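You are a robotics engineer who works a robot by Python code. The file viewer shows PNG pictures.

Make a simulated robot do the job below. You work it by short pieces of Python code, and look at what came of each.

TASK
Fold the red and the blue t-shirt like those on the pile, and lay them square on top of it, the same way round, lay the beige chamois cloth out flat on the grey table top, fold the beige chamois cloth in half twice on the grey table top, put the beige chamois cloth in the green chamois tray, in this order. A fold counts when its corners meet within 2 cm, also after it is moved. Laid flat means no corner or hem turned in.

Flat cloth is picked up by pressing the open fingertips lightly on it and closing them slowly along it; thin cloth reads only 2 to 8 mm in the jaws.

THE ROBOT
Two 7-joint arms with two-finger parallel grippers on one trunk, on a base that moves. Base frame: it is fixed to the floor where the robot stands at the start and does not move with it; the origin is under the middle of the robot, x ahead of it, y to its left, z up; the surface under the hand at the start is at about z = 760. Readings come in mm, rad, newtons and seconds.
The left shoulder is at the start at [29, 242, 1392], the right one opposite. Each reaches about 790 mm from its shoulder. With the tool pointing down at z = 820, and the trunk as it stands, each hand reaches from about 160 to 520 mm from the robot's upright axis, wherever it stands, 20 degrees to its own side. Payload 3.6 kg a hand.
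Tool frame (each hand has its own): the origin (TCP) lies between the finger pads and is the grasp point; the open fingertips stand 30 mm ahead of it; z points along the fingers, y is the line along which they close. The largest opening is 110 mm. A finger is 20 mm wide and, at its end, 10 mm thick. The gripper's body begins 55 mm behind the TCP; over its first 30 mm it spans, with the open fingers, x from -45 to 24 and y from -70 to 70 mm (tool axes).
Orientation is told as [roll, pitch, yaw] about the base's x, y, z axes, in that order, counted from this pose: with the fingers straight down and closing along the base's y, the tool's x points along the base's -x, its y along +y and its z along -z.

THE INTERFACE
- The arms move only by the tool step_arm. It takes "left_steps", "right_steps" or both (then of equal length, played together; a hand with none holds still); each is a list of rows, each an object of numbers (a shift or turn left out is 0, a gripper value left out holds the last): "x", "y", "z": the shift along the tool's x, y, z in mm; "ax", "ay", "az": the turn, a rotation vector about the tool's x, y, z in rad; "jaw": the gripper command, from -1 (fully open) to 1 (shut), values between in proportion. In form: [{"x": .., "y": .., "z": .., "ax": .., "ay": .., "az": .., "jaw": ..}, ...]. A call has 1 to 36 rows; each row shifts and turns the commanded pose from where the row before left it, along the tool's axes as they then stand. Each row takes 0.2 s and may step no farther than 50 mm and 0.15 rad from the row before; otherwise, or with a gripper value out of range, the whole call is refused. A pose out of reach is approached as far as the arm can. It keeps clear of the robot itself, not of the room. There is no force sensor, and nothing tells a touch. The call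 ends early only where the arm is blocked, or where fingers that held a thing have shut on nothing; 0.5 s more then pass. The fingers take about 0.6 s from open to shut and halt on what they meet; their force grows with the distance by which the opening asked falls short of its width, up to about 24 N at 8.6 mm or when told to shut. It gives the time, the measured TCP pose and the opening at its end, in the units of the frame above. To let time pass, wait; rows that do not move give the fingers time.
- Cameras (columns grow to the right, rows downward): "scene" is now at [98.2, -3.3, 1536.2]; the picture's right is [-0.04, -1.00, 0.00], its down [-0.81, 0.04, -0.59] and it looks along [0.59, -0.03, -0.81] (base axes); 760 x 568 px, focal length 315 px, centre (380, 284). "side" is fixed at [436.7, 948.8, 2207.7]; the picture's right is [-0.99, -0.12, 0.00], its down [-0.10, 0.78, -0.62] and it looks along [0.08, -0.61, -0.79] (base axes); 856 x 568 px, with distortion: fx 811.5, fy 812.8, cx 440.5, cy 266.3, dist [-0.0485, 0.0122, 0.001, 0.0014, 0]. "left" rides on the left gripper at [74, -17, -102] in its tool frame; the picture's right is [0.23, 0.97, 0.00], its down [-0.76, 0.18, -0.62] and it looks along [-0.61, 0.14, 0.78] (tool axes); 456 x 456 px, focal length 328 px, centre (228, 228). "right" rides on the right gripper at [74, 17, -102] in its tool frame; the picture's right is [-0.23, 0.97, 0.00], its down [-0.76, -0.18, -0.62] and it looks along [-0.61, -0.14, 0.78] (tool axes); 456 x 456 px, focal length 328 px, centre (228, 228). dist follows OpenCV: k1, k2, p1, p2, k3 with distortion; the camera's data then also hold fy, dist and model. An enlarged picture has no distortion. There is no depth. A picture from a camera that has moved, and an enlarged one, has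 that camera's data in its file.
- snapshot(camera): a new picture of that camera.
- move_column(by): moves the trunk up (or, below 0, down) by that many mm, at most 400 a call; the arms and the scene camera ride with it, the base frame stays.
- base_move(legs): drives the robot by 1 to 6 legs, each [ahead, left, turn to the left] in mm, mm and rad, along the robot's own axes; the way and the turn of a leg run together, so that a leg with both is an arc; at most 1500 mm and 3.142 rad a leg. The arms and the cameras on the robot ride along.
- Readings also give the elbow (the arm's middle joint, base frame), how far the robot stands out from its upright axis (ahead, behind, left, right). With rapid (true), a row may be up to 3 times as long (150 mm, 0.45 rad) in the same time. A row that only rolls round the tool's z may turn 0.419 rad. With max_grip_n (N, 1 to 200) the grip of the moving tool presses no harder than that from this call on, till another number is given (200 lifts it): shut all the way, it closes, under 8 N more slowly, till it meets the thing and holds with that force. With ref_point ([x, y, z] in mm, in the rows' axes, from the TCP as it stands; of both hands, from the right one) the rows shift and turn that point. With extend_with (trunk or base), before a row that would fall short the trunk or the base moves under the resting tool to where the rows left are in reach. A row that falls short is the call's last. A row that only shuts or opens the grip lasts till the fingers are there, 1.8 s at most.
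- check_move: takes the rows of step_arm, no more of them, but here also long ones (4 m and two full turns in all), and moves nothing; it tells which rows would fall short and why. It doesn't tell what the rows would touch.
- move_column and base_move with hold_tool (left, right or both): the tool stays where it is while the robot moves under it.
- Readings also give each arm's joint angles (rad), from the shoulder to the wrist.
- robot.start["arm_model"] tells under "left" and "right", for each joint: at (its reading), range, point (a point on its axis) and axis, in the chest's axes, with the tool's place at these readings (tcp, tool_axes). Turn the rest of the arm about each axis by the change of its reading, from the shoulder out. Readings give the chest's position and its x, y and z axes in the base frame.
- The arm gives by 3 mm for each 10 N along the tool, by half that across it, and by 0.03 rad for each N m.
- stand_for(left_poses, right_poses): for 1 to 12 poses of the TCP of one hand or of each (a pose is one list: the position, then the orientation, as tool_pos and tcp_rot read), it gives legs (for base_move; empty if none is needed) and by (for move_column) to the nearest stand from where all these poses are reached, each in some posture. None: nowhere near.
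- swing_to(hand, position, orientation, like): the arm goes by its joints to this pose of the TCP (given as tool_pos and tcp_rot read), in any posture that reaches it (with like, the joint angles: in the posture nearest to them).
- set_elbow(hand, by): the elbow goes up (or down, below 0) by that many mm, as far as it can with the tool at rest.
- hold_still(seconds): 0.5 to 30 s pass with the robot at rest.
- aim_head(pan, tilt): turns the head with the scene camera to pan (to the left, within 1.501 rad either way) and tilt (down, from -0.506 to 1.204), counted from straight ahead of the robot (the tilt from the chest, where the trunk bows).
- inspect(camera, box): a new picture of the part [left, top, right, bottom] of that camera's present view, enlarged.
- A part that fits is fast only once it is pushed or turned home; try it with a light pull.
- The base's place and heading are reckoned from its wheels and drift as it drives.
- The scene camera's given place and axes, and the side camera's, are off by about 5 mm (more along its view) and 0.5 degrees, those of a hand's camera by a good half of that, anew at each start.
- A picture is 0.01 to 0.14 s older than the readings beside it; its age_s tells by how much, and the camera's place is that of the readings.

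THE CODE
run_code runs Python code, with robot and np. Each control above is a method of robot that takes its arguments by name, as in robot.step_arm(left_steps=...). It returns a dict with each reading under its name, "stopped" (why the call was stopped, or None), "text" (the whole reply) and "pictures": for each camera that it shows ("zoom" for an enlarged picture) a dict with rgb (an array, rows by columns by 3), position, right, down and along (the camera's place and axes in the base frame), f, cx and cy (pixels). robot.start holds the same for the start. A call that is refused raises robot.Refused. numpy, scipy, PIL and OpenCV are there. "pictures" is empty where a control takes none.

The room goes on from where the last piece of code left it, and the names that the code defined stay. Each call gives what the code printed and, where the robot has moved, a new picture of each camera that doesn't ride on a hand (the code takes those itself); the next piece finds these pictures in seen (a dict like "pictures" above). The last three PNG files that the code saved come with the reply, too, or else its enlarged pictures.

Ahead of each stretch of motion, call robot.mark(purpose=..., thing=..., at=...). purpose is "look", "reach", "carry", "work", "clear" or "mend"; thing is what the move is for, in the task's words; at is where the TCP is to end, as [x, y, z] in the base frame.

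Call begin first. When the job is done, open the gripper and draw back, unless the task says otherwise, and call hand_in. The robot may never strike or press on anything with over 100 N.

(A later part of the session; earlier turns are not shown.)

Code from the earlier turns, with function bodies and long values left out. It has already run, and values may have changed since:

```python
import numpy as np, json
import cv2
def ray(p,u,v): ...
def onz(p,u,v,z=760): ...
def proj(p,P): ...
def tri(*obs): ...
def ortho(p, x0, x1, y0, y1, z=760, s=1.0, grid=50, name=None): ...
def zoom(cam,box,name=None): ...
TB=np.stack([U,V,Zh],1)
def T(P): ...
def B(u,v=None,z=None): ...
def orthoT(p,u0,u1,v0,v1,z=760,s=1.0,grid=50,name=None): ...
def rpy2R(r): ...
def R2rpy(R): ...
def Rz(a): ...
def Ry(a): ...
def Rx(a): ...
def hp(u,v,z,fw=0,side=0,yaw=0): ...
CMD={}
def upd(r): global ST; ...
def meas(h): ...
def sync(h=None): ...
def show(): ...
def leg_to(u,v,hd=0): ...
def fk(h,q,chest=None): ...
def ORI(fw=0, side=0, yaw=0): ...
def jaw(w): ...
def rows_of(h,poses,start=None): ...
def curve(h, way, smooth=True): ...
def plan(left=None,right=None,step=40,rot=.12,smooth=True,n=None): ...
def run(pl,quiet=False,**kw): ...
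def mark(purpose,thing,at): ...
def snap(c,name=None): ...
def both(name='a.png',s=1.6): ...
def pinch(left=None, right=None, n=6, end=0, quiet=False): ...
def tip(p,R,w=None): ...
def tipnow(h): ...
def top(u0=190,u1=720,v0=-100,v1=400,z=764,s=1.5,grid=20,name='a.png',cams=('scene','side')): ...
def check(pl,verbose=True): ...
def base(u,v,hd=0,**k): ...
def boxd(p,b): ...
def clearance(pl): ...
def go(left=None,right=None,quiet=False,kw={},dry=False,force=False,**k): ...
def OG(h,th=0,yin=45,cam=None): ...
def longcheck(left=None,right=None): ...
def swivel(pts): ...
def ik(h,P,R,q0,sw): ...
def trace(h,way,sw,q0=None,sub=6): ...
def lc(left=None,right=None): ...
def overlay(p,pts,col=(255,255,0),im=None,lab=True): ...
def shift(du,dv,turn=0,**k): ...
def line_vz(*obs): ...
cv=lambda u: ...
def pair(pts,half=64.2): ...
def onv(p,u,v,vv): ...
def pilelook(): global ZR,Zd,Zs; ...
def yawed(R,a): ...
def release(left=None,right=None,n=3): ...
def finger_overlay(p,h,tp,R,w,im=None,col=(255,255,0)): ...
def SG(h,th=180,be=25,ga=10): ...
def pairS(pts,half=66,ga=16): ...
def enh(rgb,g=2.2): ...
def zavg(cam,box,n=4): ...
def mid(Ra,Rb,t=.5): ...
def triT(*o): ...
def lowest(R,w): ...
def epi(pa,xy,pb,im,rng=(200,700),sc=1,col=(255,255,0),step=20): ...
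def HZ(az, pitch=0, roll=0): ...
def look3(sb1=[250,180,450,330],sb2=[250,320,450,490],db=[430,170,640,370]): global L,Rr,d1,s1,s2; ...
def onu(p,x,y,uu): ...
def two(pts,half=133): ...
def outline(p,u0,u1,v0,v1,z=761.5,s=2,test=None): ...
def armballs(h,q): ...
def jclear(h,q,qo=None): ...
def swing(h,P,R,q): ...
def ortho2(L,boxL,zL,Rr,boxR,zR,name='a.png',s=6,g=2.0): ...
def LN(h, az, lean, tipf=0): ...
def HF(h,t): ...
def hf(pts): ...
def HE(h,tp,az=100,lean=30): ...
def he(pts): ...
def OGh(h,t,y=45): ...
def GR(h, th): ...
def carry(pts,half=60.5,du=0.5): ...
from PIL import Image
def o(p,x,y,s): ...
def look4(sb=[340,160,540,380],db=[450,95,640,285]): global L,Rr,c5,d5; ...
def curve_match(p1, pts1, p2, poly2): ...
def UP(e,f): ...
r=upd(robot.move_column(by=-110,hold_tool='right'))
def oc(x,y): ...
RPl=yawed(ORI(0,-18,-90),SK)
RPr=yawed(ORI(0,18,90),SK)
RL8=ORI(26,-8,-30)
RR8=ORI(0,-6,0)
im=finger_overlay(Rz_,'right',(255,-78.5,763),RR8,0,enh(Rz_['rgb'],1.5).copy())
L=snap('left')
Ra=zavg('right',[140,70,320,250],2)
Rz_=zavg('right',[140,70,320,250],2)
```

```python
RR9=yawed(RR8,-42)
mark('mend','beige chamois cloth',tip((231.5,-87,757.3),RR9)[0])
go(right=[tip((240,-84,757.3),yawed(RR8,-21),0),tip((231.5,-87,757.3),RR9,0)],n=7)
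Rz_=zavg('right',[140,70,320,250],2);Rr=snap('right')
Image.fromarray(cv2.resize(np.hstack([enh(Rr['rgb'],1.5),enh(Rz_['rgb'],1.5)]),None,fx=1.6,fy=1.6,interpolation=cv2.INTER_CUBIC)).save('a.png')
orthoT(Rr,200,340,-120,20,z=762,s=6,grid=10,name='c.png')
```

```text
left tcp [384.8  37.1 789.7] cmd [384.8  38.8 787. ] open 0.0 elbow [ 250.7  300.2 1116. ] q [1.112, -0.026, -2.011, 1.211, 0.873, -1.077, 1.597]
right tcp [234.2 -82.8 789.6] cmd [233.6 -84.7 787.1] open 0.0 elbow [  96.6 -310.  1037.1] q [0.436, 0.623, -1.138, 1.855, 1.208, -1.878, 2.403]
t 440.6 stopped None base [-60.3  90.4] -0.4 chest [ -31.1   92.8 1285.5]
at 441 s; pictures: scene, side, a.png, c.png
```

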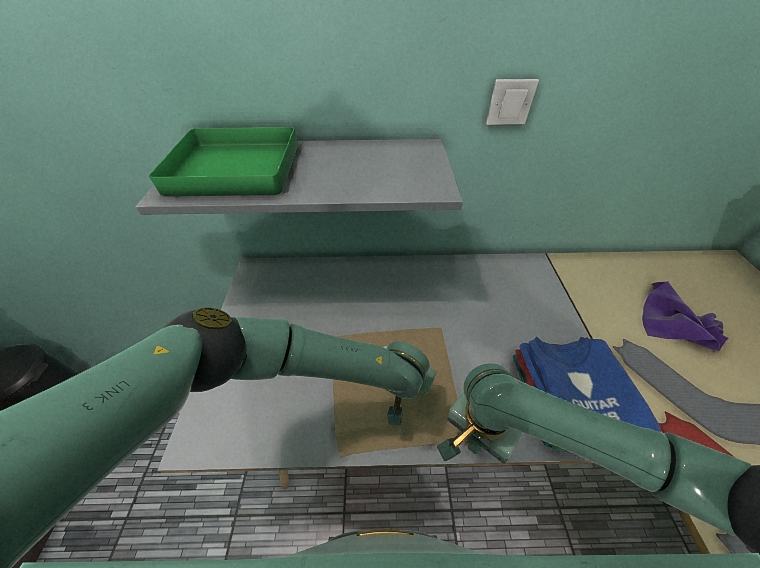

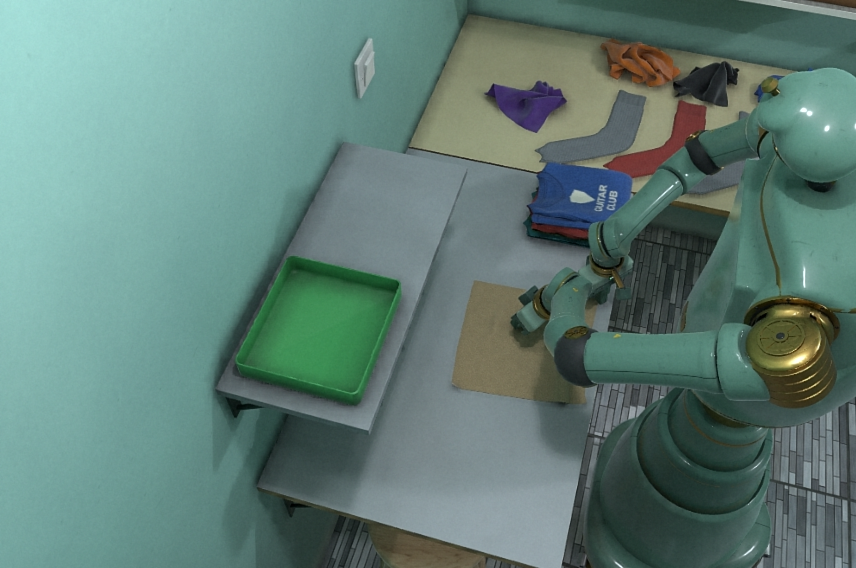

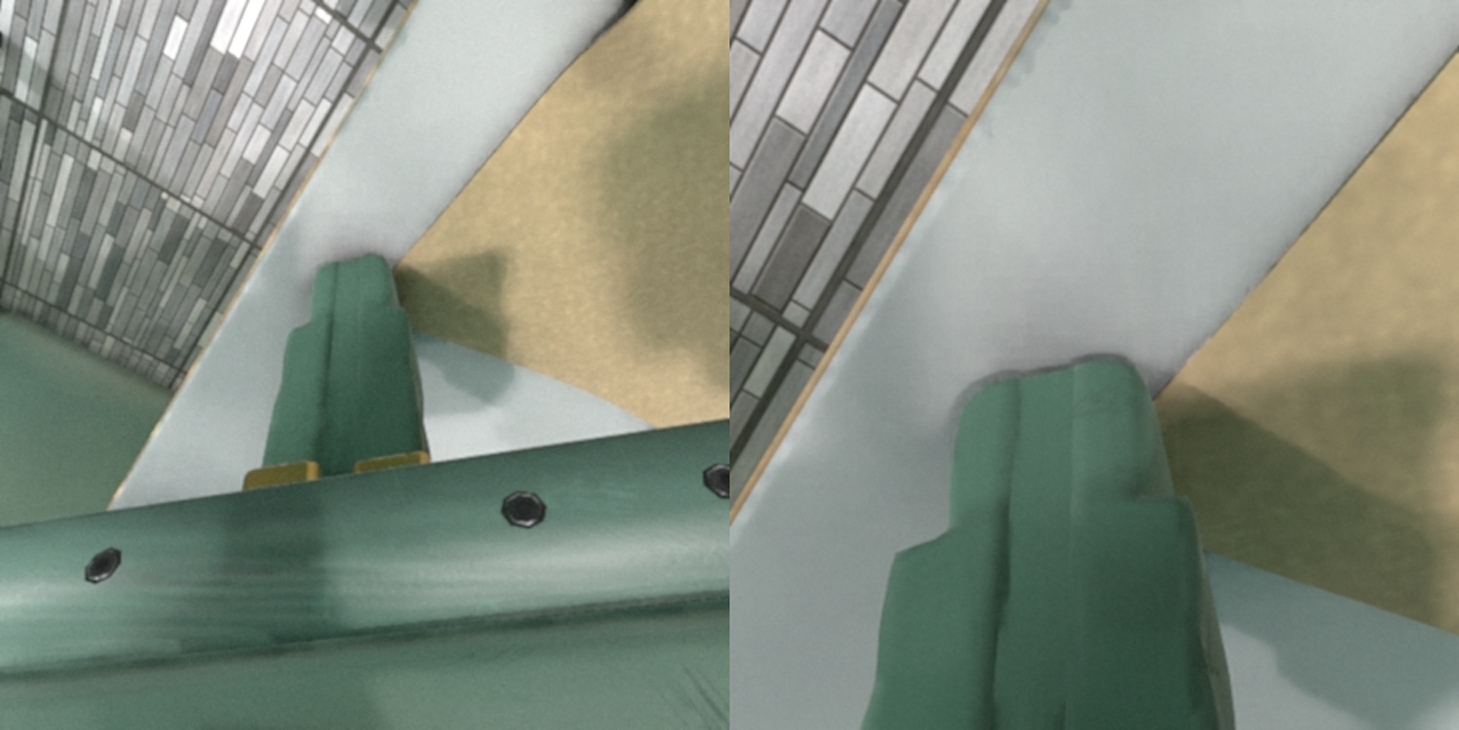

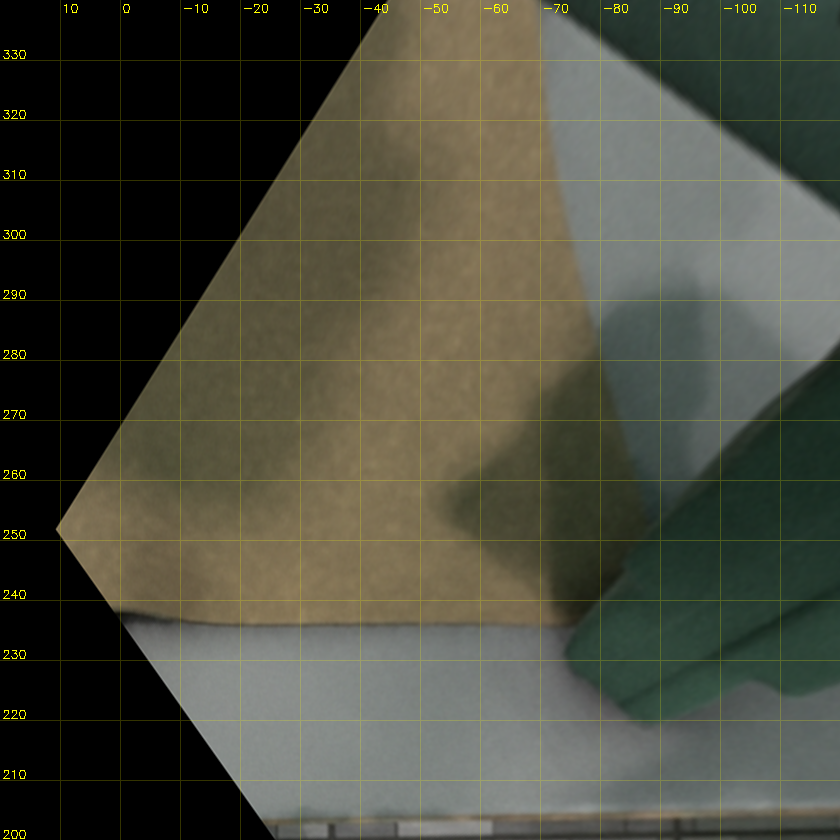

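```python
mark('clear','beige chamois cloth',tip((262,-92,835),RR8)[0])
Rl0=CMD['left'][1]
go(right=[tip((234,-85,757.6),RR9,0)],n=3,quiet=True)
go(left=[tip((397,37,785),Rl0,3),tip((420,130,850),mid(Rl0,RPl,.45),20),tip((440,205,880),mid(Rl0,RPl,.85),34)],
   right=[tip((234,-85.5,775),RR9,0),tip((244,-90,812),mid(RR9,RPr,.1),8),tip((266,-94,842),mid(RR9,RPr,.28),14)],step=[12,40,40])
Rr=zavg('right',[0,0,456,456],2)
Image.fromarray(cv2.resize(enh(Rr['rgb'],1.5),None,fx=2,fy=2,interpolation=cv2.INTER_CUBIC)).save('b.png')
ps=top(180,540,-110,250,z=762,s=2,grid=20,name='a.png')
a1=zavg('scene',[432,412,482,452],6);a2=zavg('side',[555,283,605,319],6)
Image.fromarray(np.hstack([enh(a1['rgb'],1.6),enh(a2['rgb'],1.6)[:568]])).save('c.png')
```

```text
left tcp [436.9 213.7 906.4] cmd [436.9 214.2 908.4] open 33.9 elbow [ 269.9  466.9 1244.1] q [1.559, 0.518, -2.101, 1.522, 1.831, -0.775, -0.162]
right tcp [264.3 -93.  872.3] cmd [264.7 -94.  872. ] open 14.0 elbow [ 117.6 -346.3 1076.2] q [0.572, 0.768, -1.115, 2.096, 1.356, -1.918, 1.824]
t 443.9 stopped None base [-60.3  90.4] -0.4 chest [ -30.3   92.3 1284.5]
at 444 s; pictures: scene, side, b.png, a.png, c.png
```

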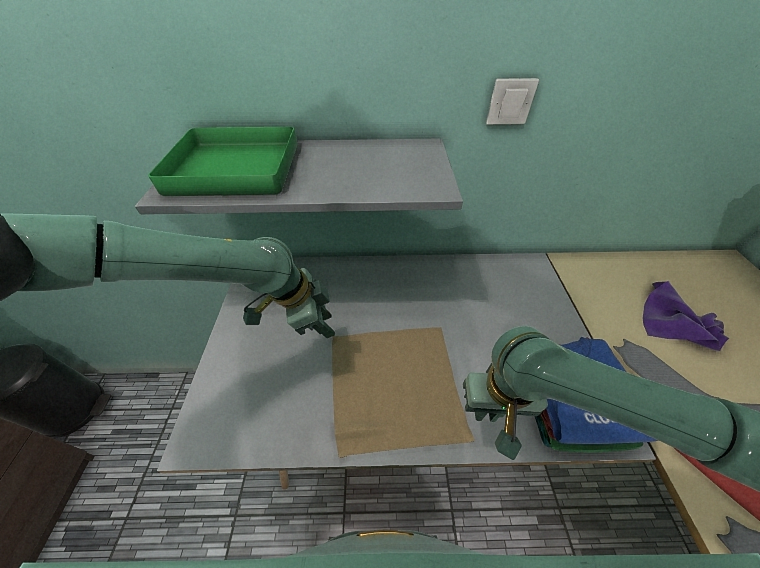

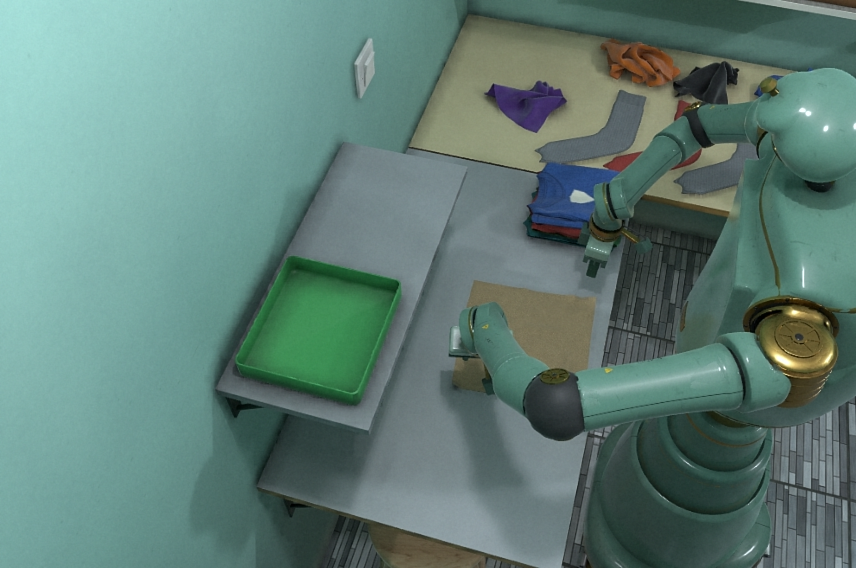

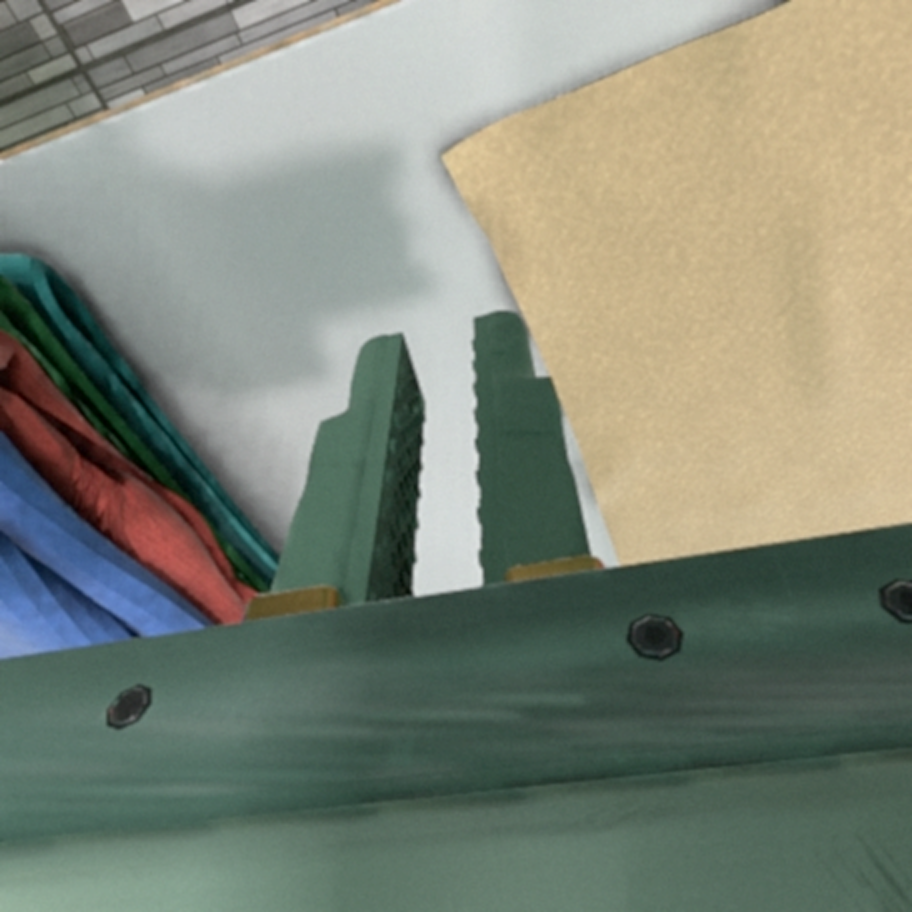

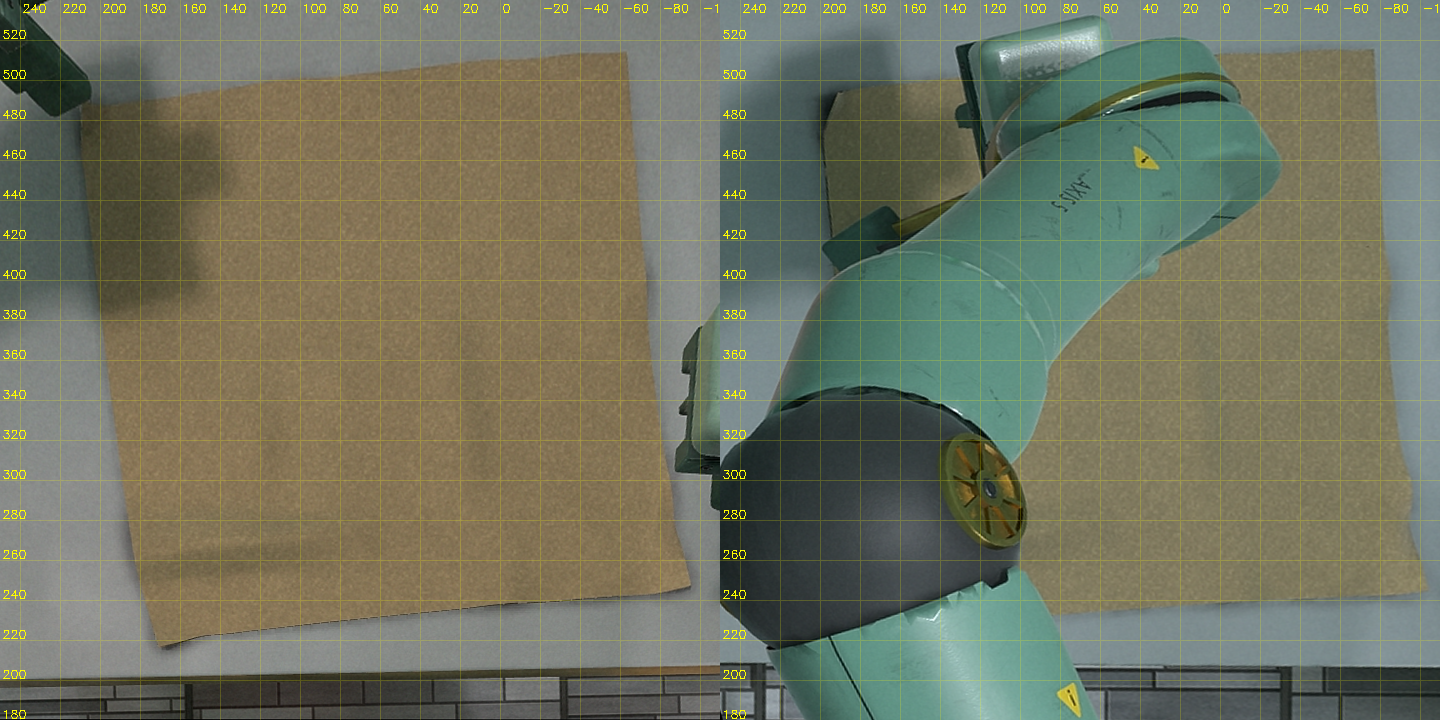

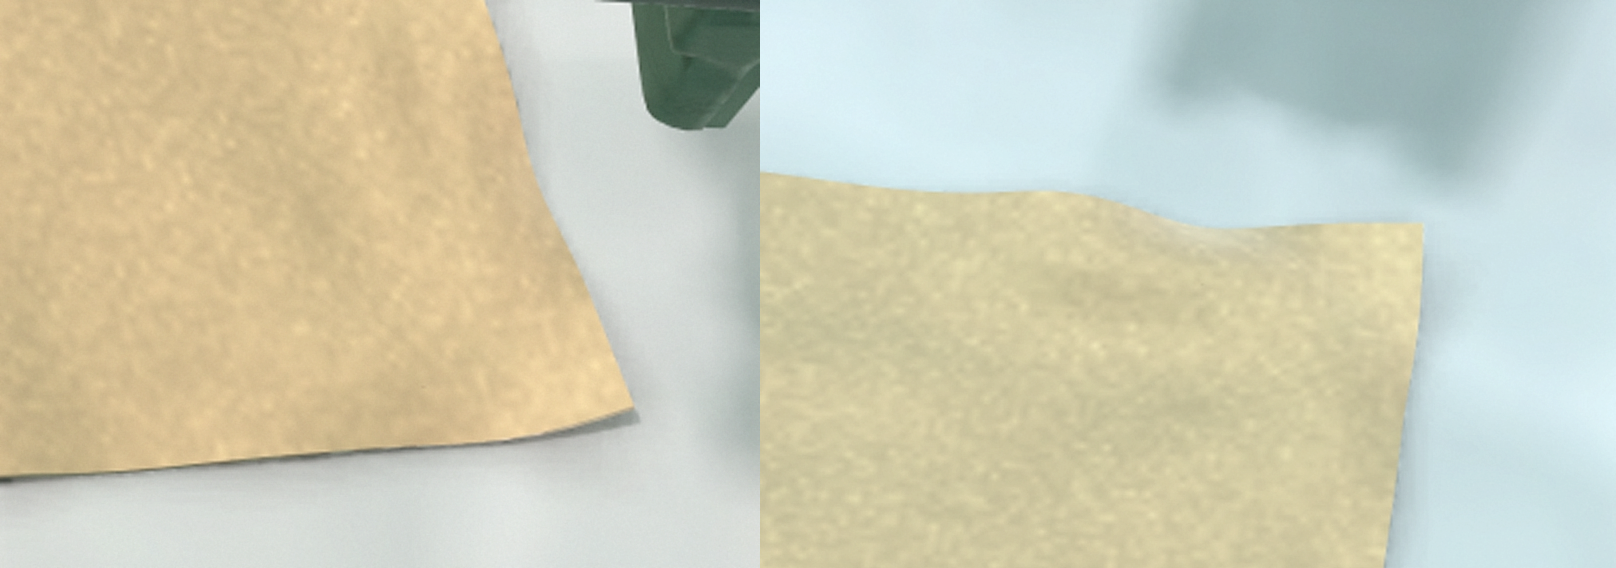

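```python
b1=zavg('scene',[322,430,372,468],6);d1=zavg('side',[435,368,485,402],6);Lz=zavg('left',[220,20,340,140],4)
Image.fromarray(np.hstack([enh(b1['rgb'],1.6),enh(d1['rgb'],1.6)[:568]])).save('a.png')
Image.fromarray(cv2.resize(enh(Lz['rgb'],1.3),None,fx=1.5,fy=1.5,interpolation=cv2.INTER_CUBIC)).save('b.png')
e3=zavg('scene',[310,315,490,465],4)
orthoT(e3,190,530,-110,230,z=762,s=2.8,grid=20,name='c.png')
```

```text
at 444 s; pictures: a.png, b.png, c.png
```

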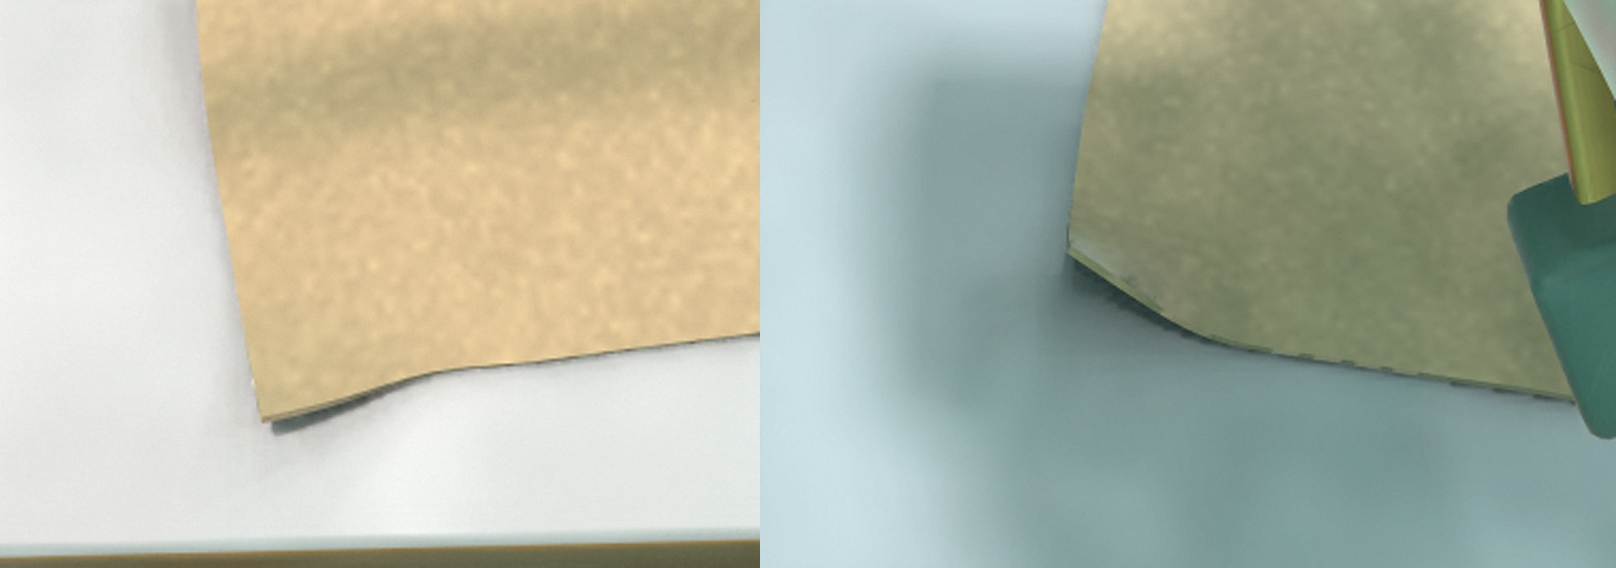

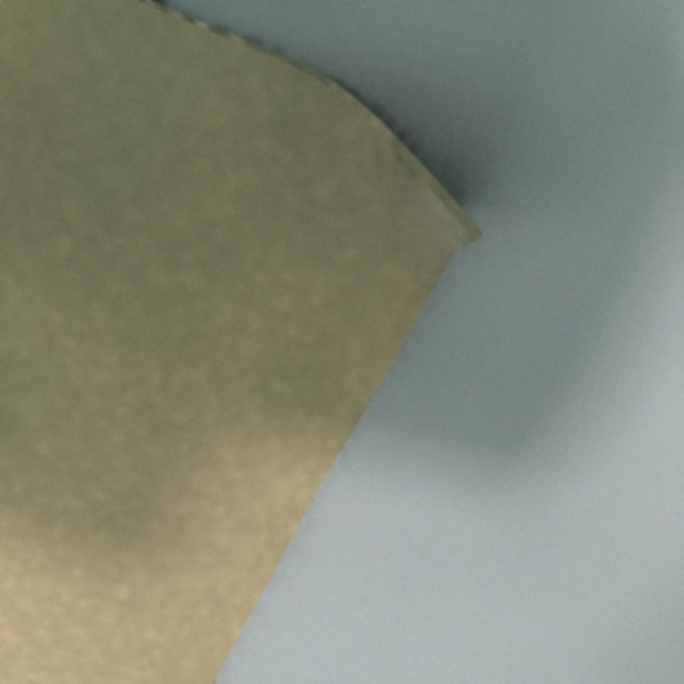

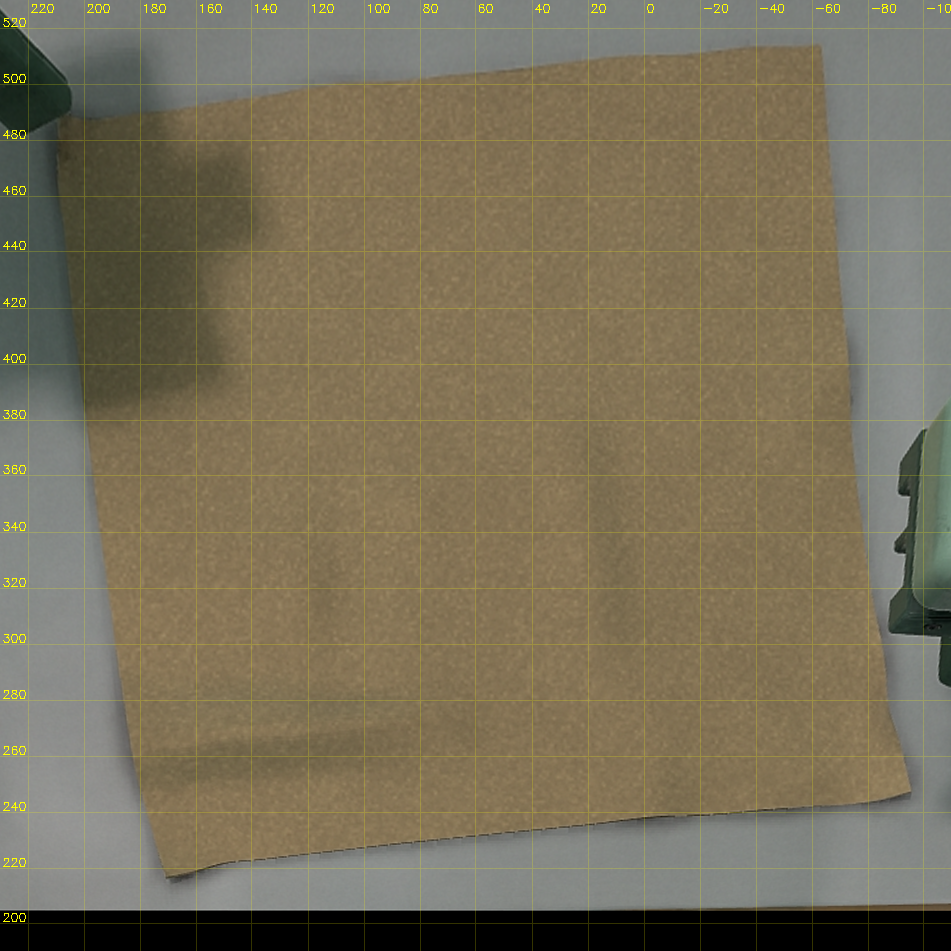

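```python
SK=5.5
RPl=yawed(ORI(0,-18,-90),SK);RPr=yawed(ORI(0,18,90),SK)
mark('reach','beige chamois cloth',tip((502,-47,761),RPr)[0])
Rr0=CMD['right'][1]
go(left=[tip((462,200,875),mid(CMD['left'][1],RPl,.6),30),tip((478,197,868),RPl,28)],right=[tip((385,-72,870),mid(Rr0,RPr,.6),22),tip((498,-52,868),RPr,28)],step=40,quiet=True)
r=upd(robot.move_column(by=-60));sync();print(r['stopped']);show()
L=zavg('left',[0,0,456,456],3);Rr=zavg('right',[0,0,456,456],3)
Image.fromarray(cv2.resize(np.hstack([enh(L['rgb'],1.2),enh(Rr['rgb'],1.6)]),None,fx=1.6,fy=1.6,interpolation=cv2.INTER_CUBIC)).save('b.png')
Image.fromarray(np.hstack([orthoT(L,430,530,150,250,z=761.5,s=7,grid=10),orthoT(Rr,455,555,-100,0,z=761.5,s=7,grid=10)])).save('c.png')
```

```text
clearance {'left': {'shelf': 5, 'table': 176, 'wall': 229}, 'right': {'shelf': -1, 'table': 156, 'wall': 205}}
Traceback (most recent call last):
  File "code194", line 6, in <module>
    go(left=[tip((462,200,875),mid(CMD['left'][1],RPl,.6),30),tip((478,197,868),RPl,28)],right=[tip((385,-72,870),mid(Rr0,RPr,.6),22),tip((498,-52,868),RPr,28)],step=40,quiet=True)
    ~~^^^^^^^^^^^^^^^^^^^^^^^^^^^^^^^^^^^^^^^^^^^^^^^^^^^^^^^^^^^^^^^^^^^^^^^^^^^^^^^^^^^^^^^^^^^^^^^^^^^^^^^^^^^^^^^^^^^^^^^^^^^^^^^^^^^^^^^^^^^^^^^^^^^^^^^^^^^^^^^^^^^^^^^^^^^^^^
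  File "code25", line 23, in go
    if not ok or (bad and not force): raise RuntimeError('not run')
                                      ^^^^^^^^^^^^^^^^^^^^^^^^^^^^^
RuntimeError: not run
at 444 s; pictures: scene, side
```

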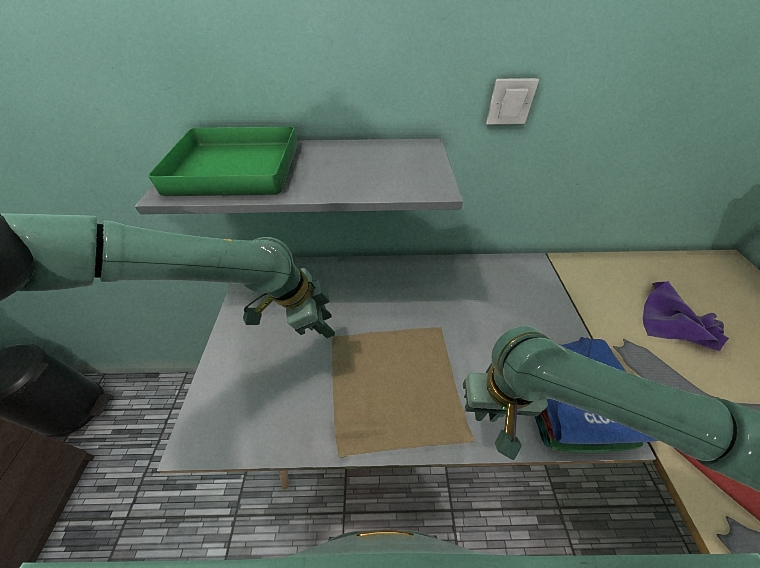

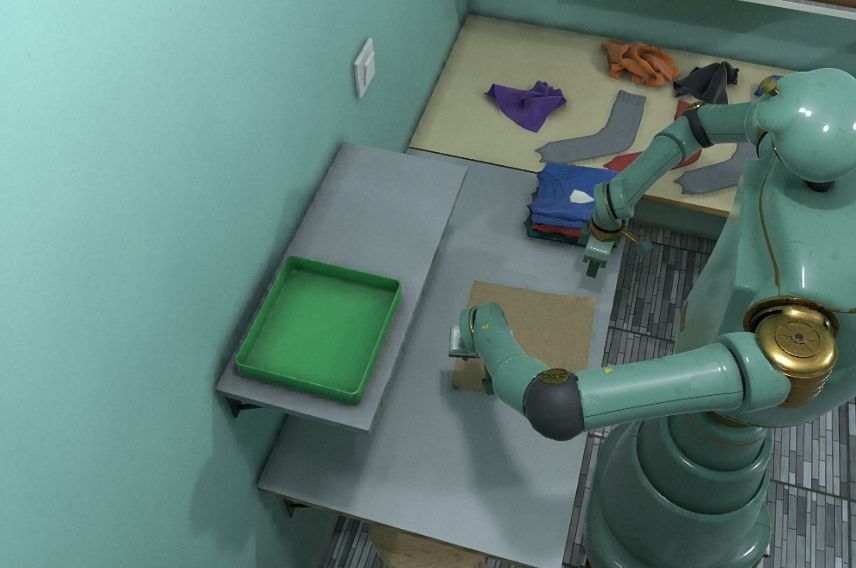

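```python
mark('reach','beige chamois cloth',tip((502,-47,761),RPr)[0])
go(left=[tip((455,201,862),mid(CMD['left'][1],RPl,.6),30),tip((470,198,845),RPl,28)],right=[tip((380,-74,858),mid(Rr0,RPr,.6),22),tip((488,-52,845),RPr,28)],step=40,quiet=True)
r=upd(robot.move_column(by=-55));sync();print(r['stopped']);show()
L=zavg('left',[0,0,456,456],3);Rr=zavg('right',[0,0,456,456],3)
Image.fromarray(cv2.resize(np.hstack([enh(L['rgb'],1.2),enh(Rr['rgb'],1.6)]),None,fx=1.6,fy=1.6,interpolation=cv2.INTER_CUBIC)).save('b.png')
Image.fromarray(np.hstack([orthoT(L,430,530,150,250,z=761.5,s=7,grid=10),orthoT(Rr,455,555,-100,0,z=761.5,s=7,grid=10)])).save('c.png')
```

```text
None
left tcp [468.9 206.4 818.8] cmd [468.9 206.4 818.8] open 28.0 elbow [ 250.5  447.8 1076.1] q [1.11, 0.463, -1.381, 1.26, 1.689, -1.297, -0.391]
right tcp [488.3 -61.  820.2] cmd [488.3 -61.  820.2] open 29.0 elbow [ 231.1 -236.8 1033. ] q [0.908, 0.354, -0.845, 1.098, 1.583, -1.696, -0.689]
t 449.3 stopped None base [-60.3  90.4] -0.4 chest [ -17.5   92.5 1230.9]
at 449 s; pictures: scene, side, b.png, c.png
```

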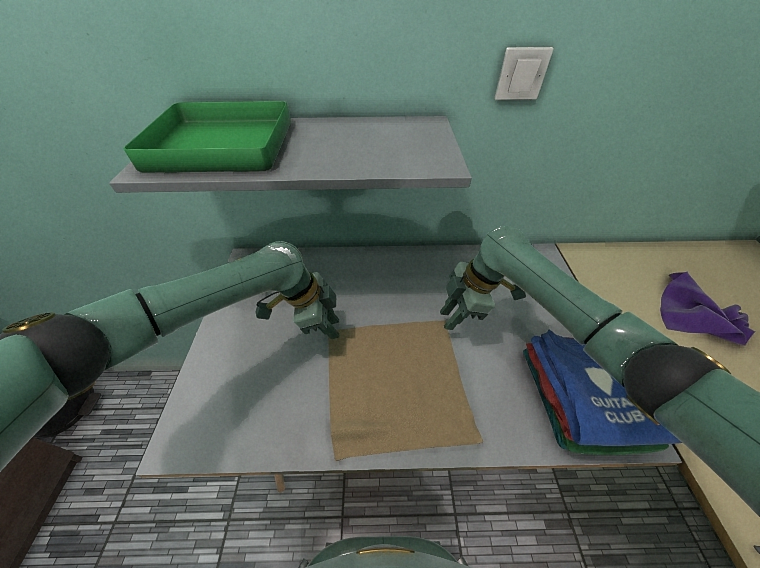

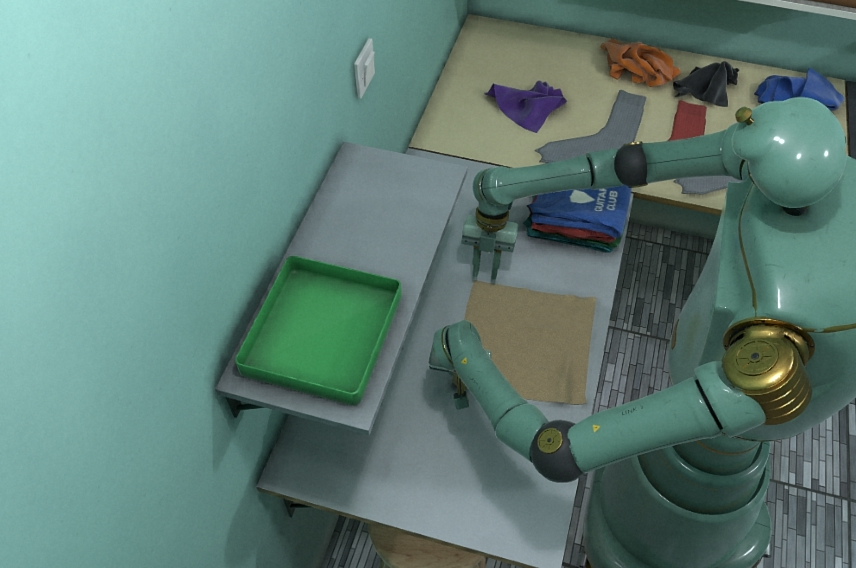

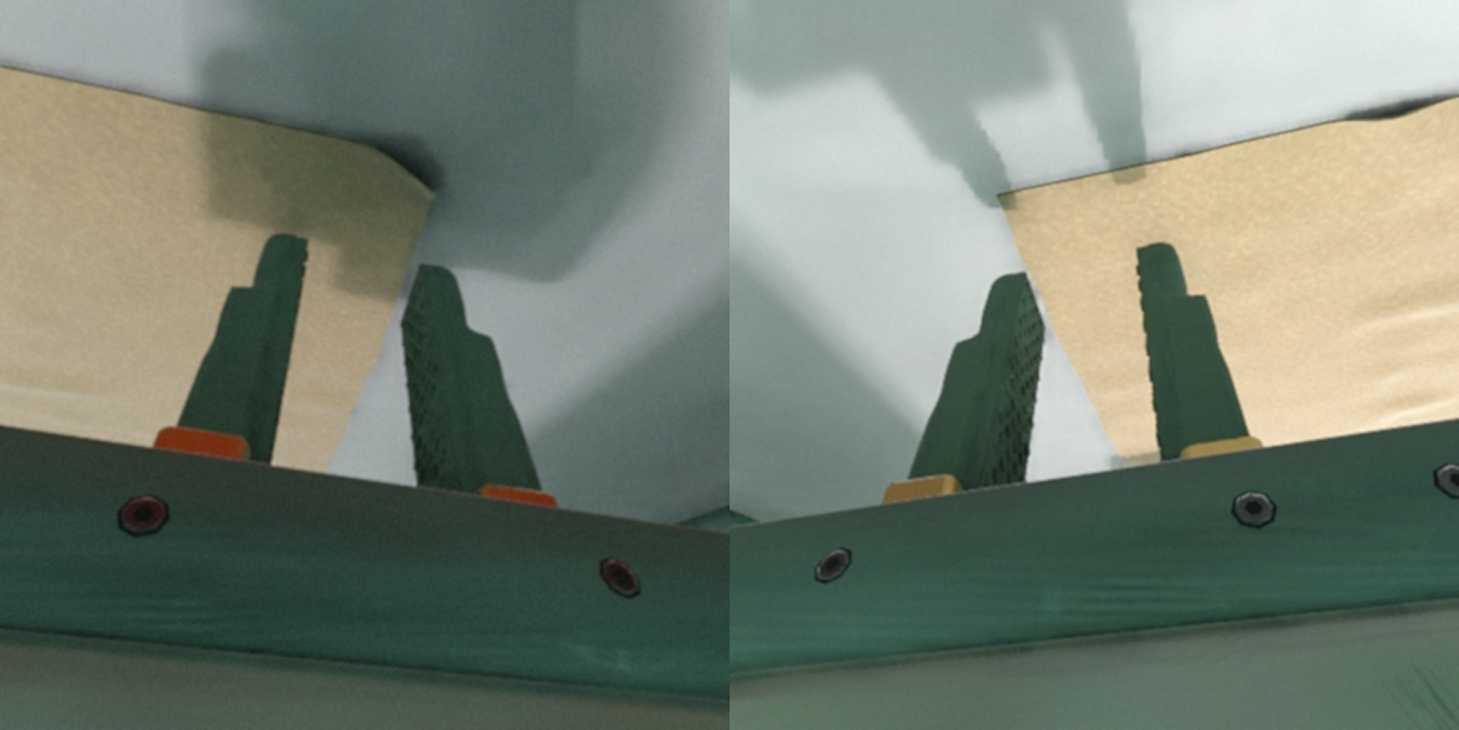

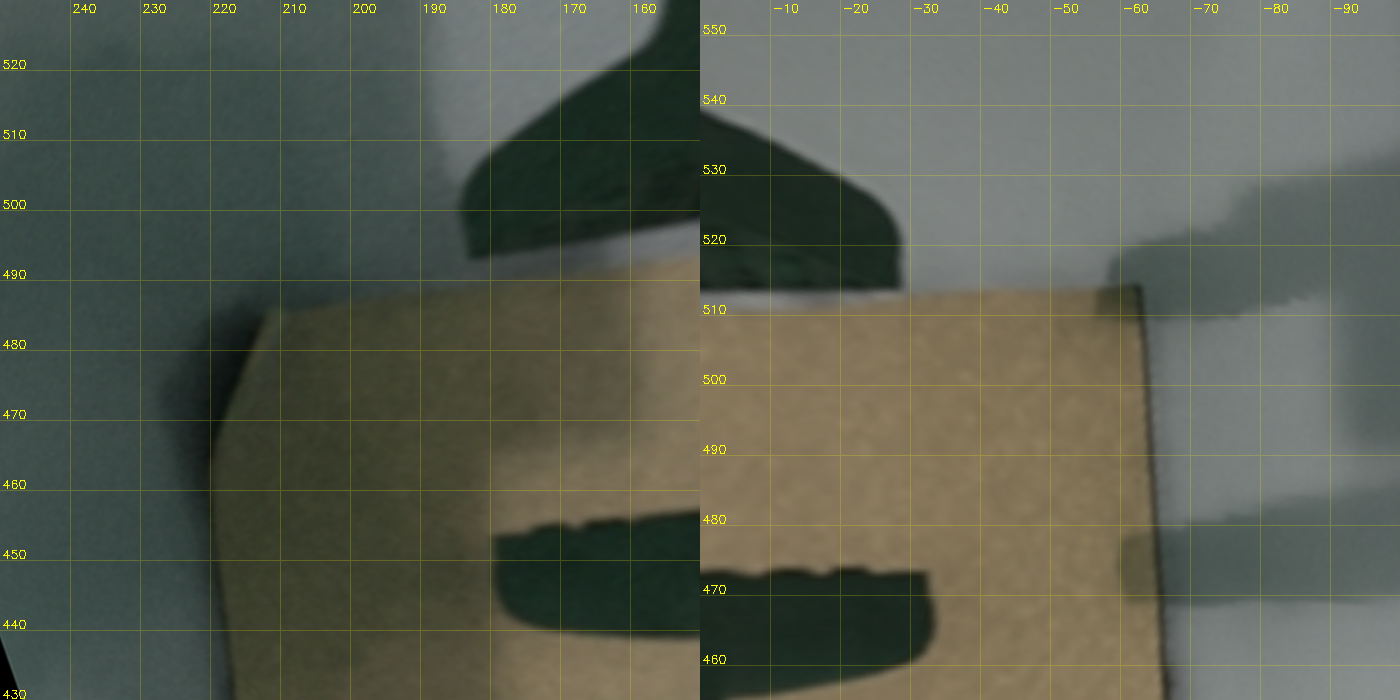

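```python
nU=np.array([np.cos(np.radians(SK)),np.sin(np.radians(SK)),0])
tl=np.array([475,202.5,759.5]);tr=np.array([502.2,-45.5,760.0])
mark('reach','beige chamois cloth',tip(tr,RPr)[0])
go(left=[tip(tl+[0,0,12],RPl,30),tip(tl,RPl,30)],right=[tip(tr+[-1,0,12],RPr,30),tip(tr,RPr,30)],step=[14,6])
La,Ra=snap('left'),snap('right')
mark('work','beige chamois cloth',tip(tr-15*nU,RPr)[0])
go(left=[tip(tl-6.5*nU,RPl,17)],right=[tip(tr-6.5*nU,RPr,17)],n=3)
Lz=zavg('left',[150,70,330,250],2);Rz_=zavg('right',[130,70,310,250],2)
Image.fromarray(cv2.resize(np.hstack([enh(La['rgb'],1.2),enh(Ra['rgb'],1.6)]),None,fx=1.6,fy=1.6,interpolation=cv2.INTER_CUBIC)).save('a.png')
Image.fromarray(cv2.resize(np.hstack([enh(Lz['rgb'],1.4),enh(Rz_['rgb'],1.6)]),None,fx=1.6,fy=1.6,interpolation=cv2.INTER_CUBIC)).save('b.png')
```

```text
left tcp [474.8 211.3 789.7] cmd [474.1 211.7 788. ] open 30.8 elbow [ 248.7  433.3 1063.9] q [1.073, 0.414, -1.374, 1.136, 1.672, -1.25, -0.49]
right tcp [503.2 -54.6 788.3] cmd [503.1 -54.7 788.5] open 29.0 elbow [ 242.6 -204.7 1034.9] q [0.939, 0.248, -0.841, 0.85, 1.517, -1.587, -0.86]
t 450.4 stopped None base [-60.3  90.4] -0.4 chest [ -17.6   92.5 1231. ]
left tcp [468.8 210.6 789.6] cmd [467.6 211.1 788. ] open 16.4 elbow [ 246.8  439.2 1063. ] q [1.065, 0.431, -1.377, 1.176, 1.658, -1.243, -0.466]
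right tcp [497.6 -54.6 788.2] cmd [496.6 -55.4 788.5] open 16.8 elbow [ 238.3 -209.6 1031.8] q [0.923, 0.267, -0.846, 0.901, 1.517, -1.602, -0.834]
t 451.5 stopped None base [-60.3  90.4] -0.4 chest [ -17.3   92.5 1230.8]
at 452 s; pictures: scene, side, a.png, b.png
```

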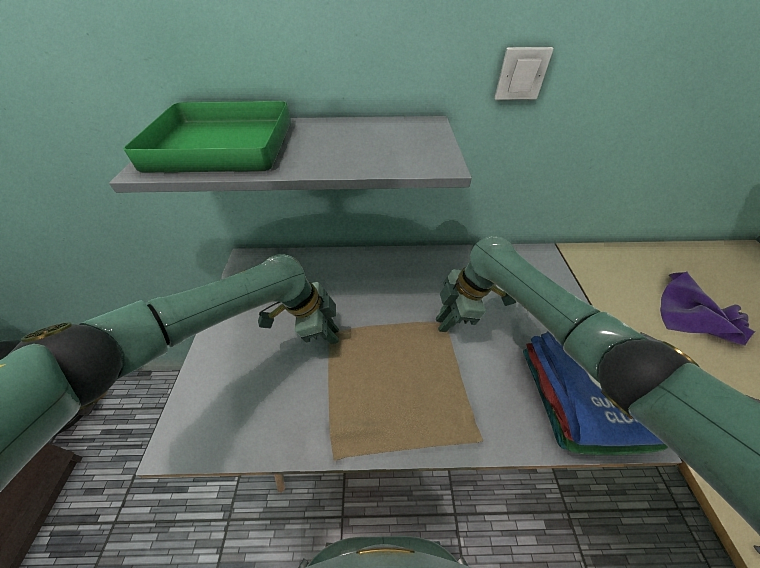

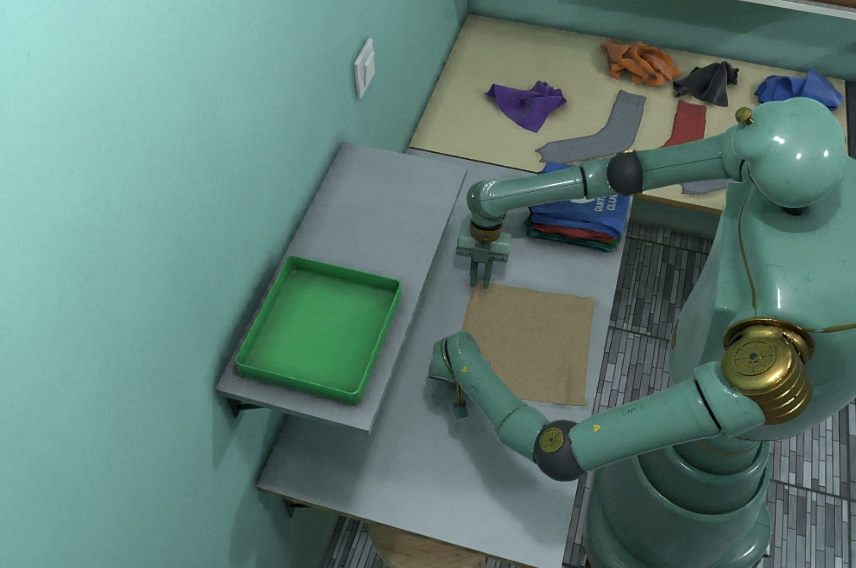

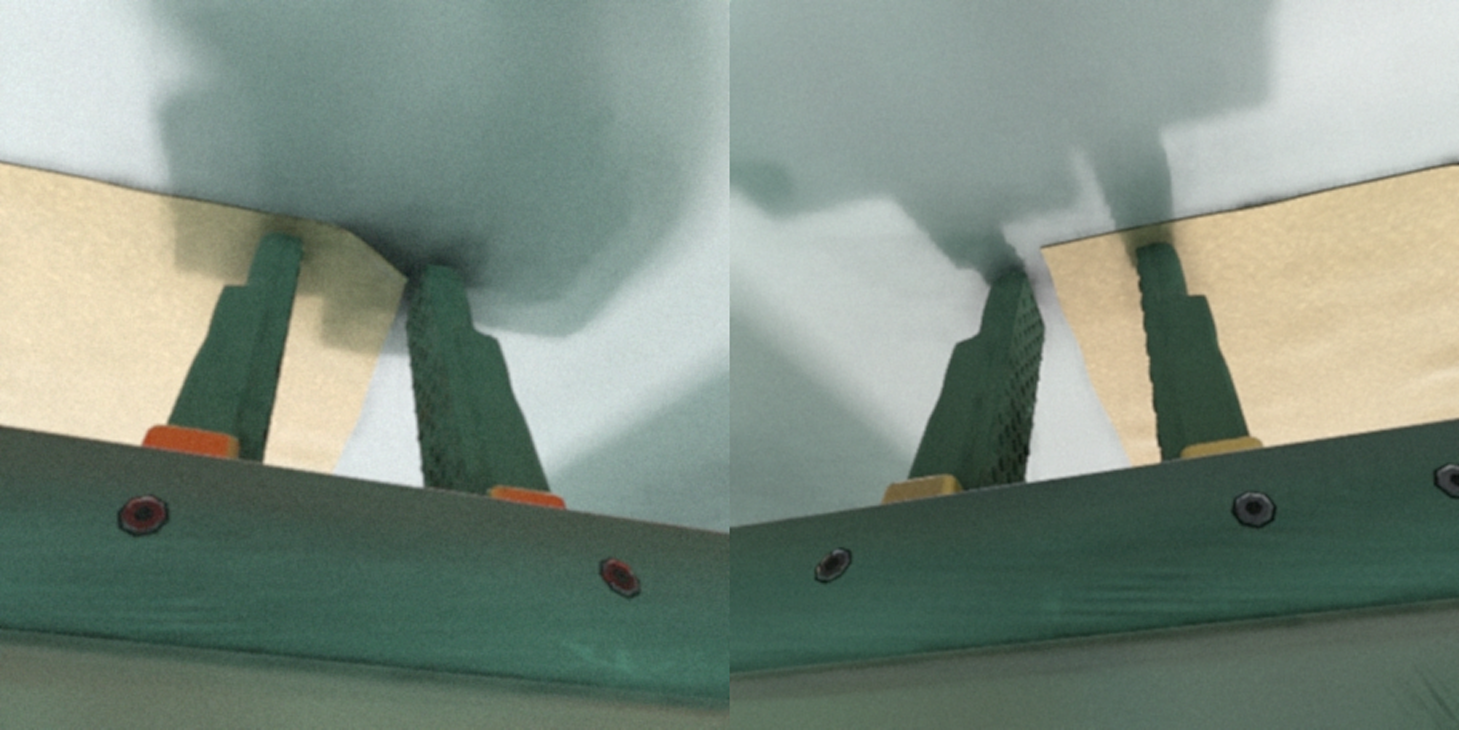

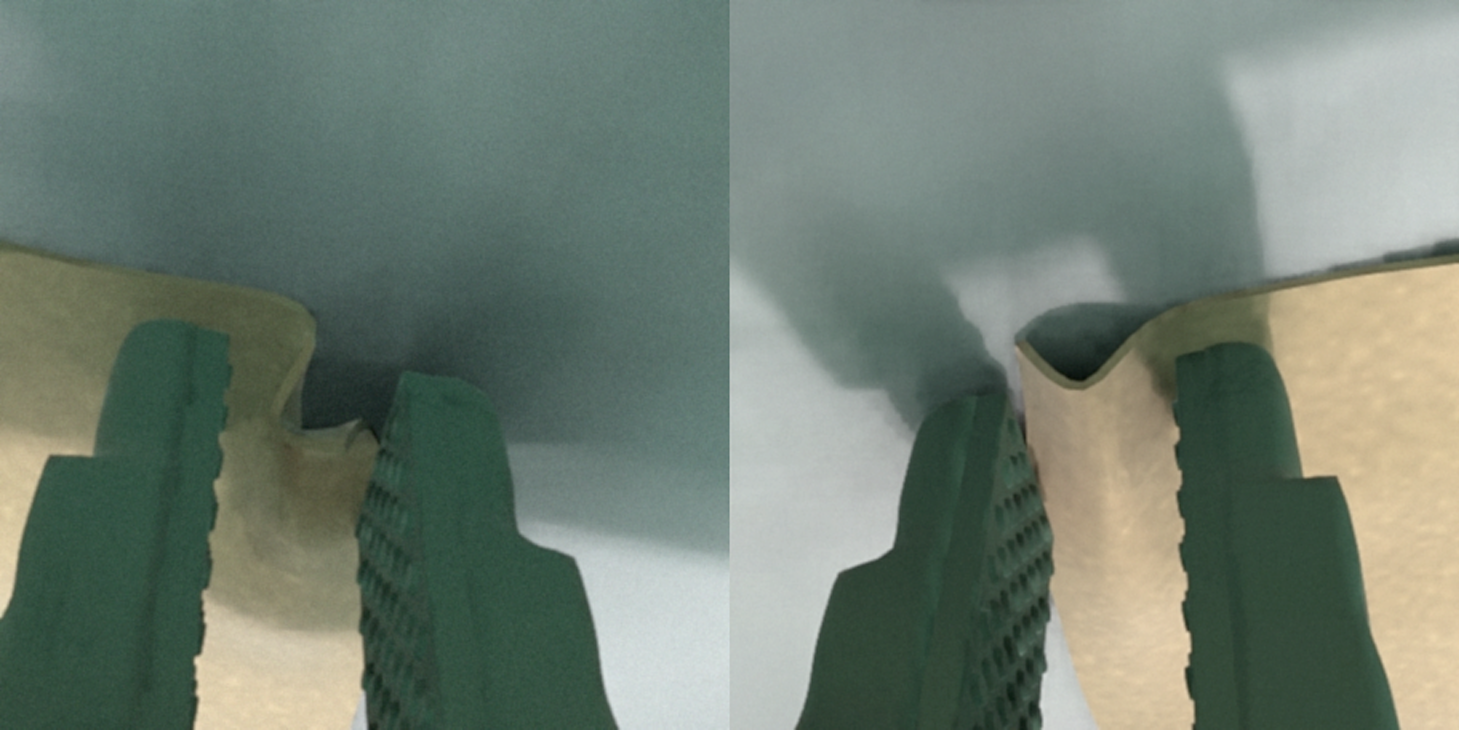

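```python
mark('work','beige chamois cloth',tip(tr-3.5*nU,RPr)[0])
go(left=[tip(tl-3.5*nU,RPl,23)],right=[tip(tr-3.5*nU+[0,0,-1.2],RPr,23)],n=2)
def jaws(name='b.png',n=2):
    global Lz,Rz_
    Lz=zavg('left',[150,70,330,250],n);Rz_=zavg('right',[130,70,310,250],n)
    Image.fromarray(cv2.resize(np.hstack([enh(Lz['rgb'],1.4),enh(Rz_['rgb'],1.6)]),None,fx=1.6,fy=1.6,interpolation=cv2.INTER_CUBIC)).save(name)
jaws()
```

```text
left tcp [470.4 210.4 789.7] cmd [470.6 211.4 788. ] open 22.8 elbow [ 247.3  436.2 1063. ] q [1.068, 0.424, -1.377, 1.162, 1.66, -1.248, -0.469]
right tcp [499.5 -54.5 787.9] cmd [499.6 -55.1 787.3] open 23.1 elbow [ 240.8 -207.2 1034. ] q [0.932, 0.255, -0.845, 0.873, 1.517, -1.599, -0.846]
t 452.3 stopped None base [-60.4  90.3] -0.4 chest [ -18.    92.4 1230.9]
at 452 s; pictures: scene, side, b.png
```

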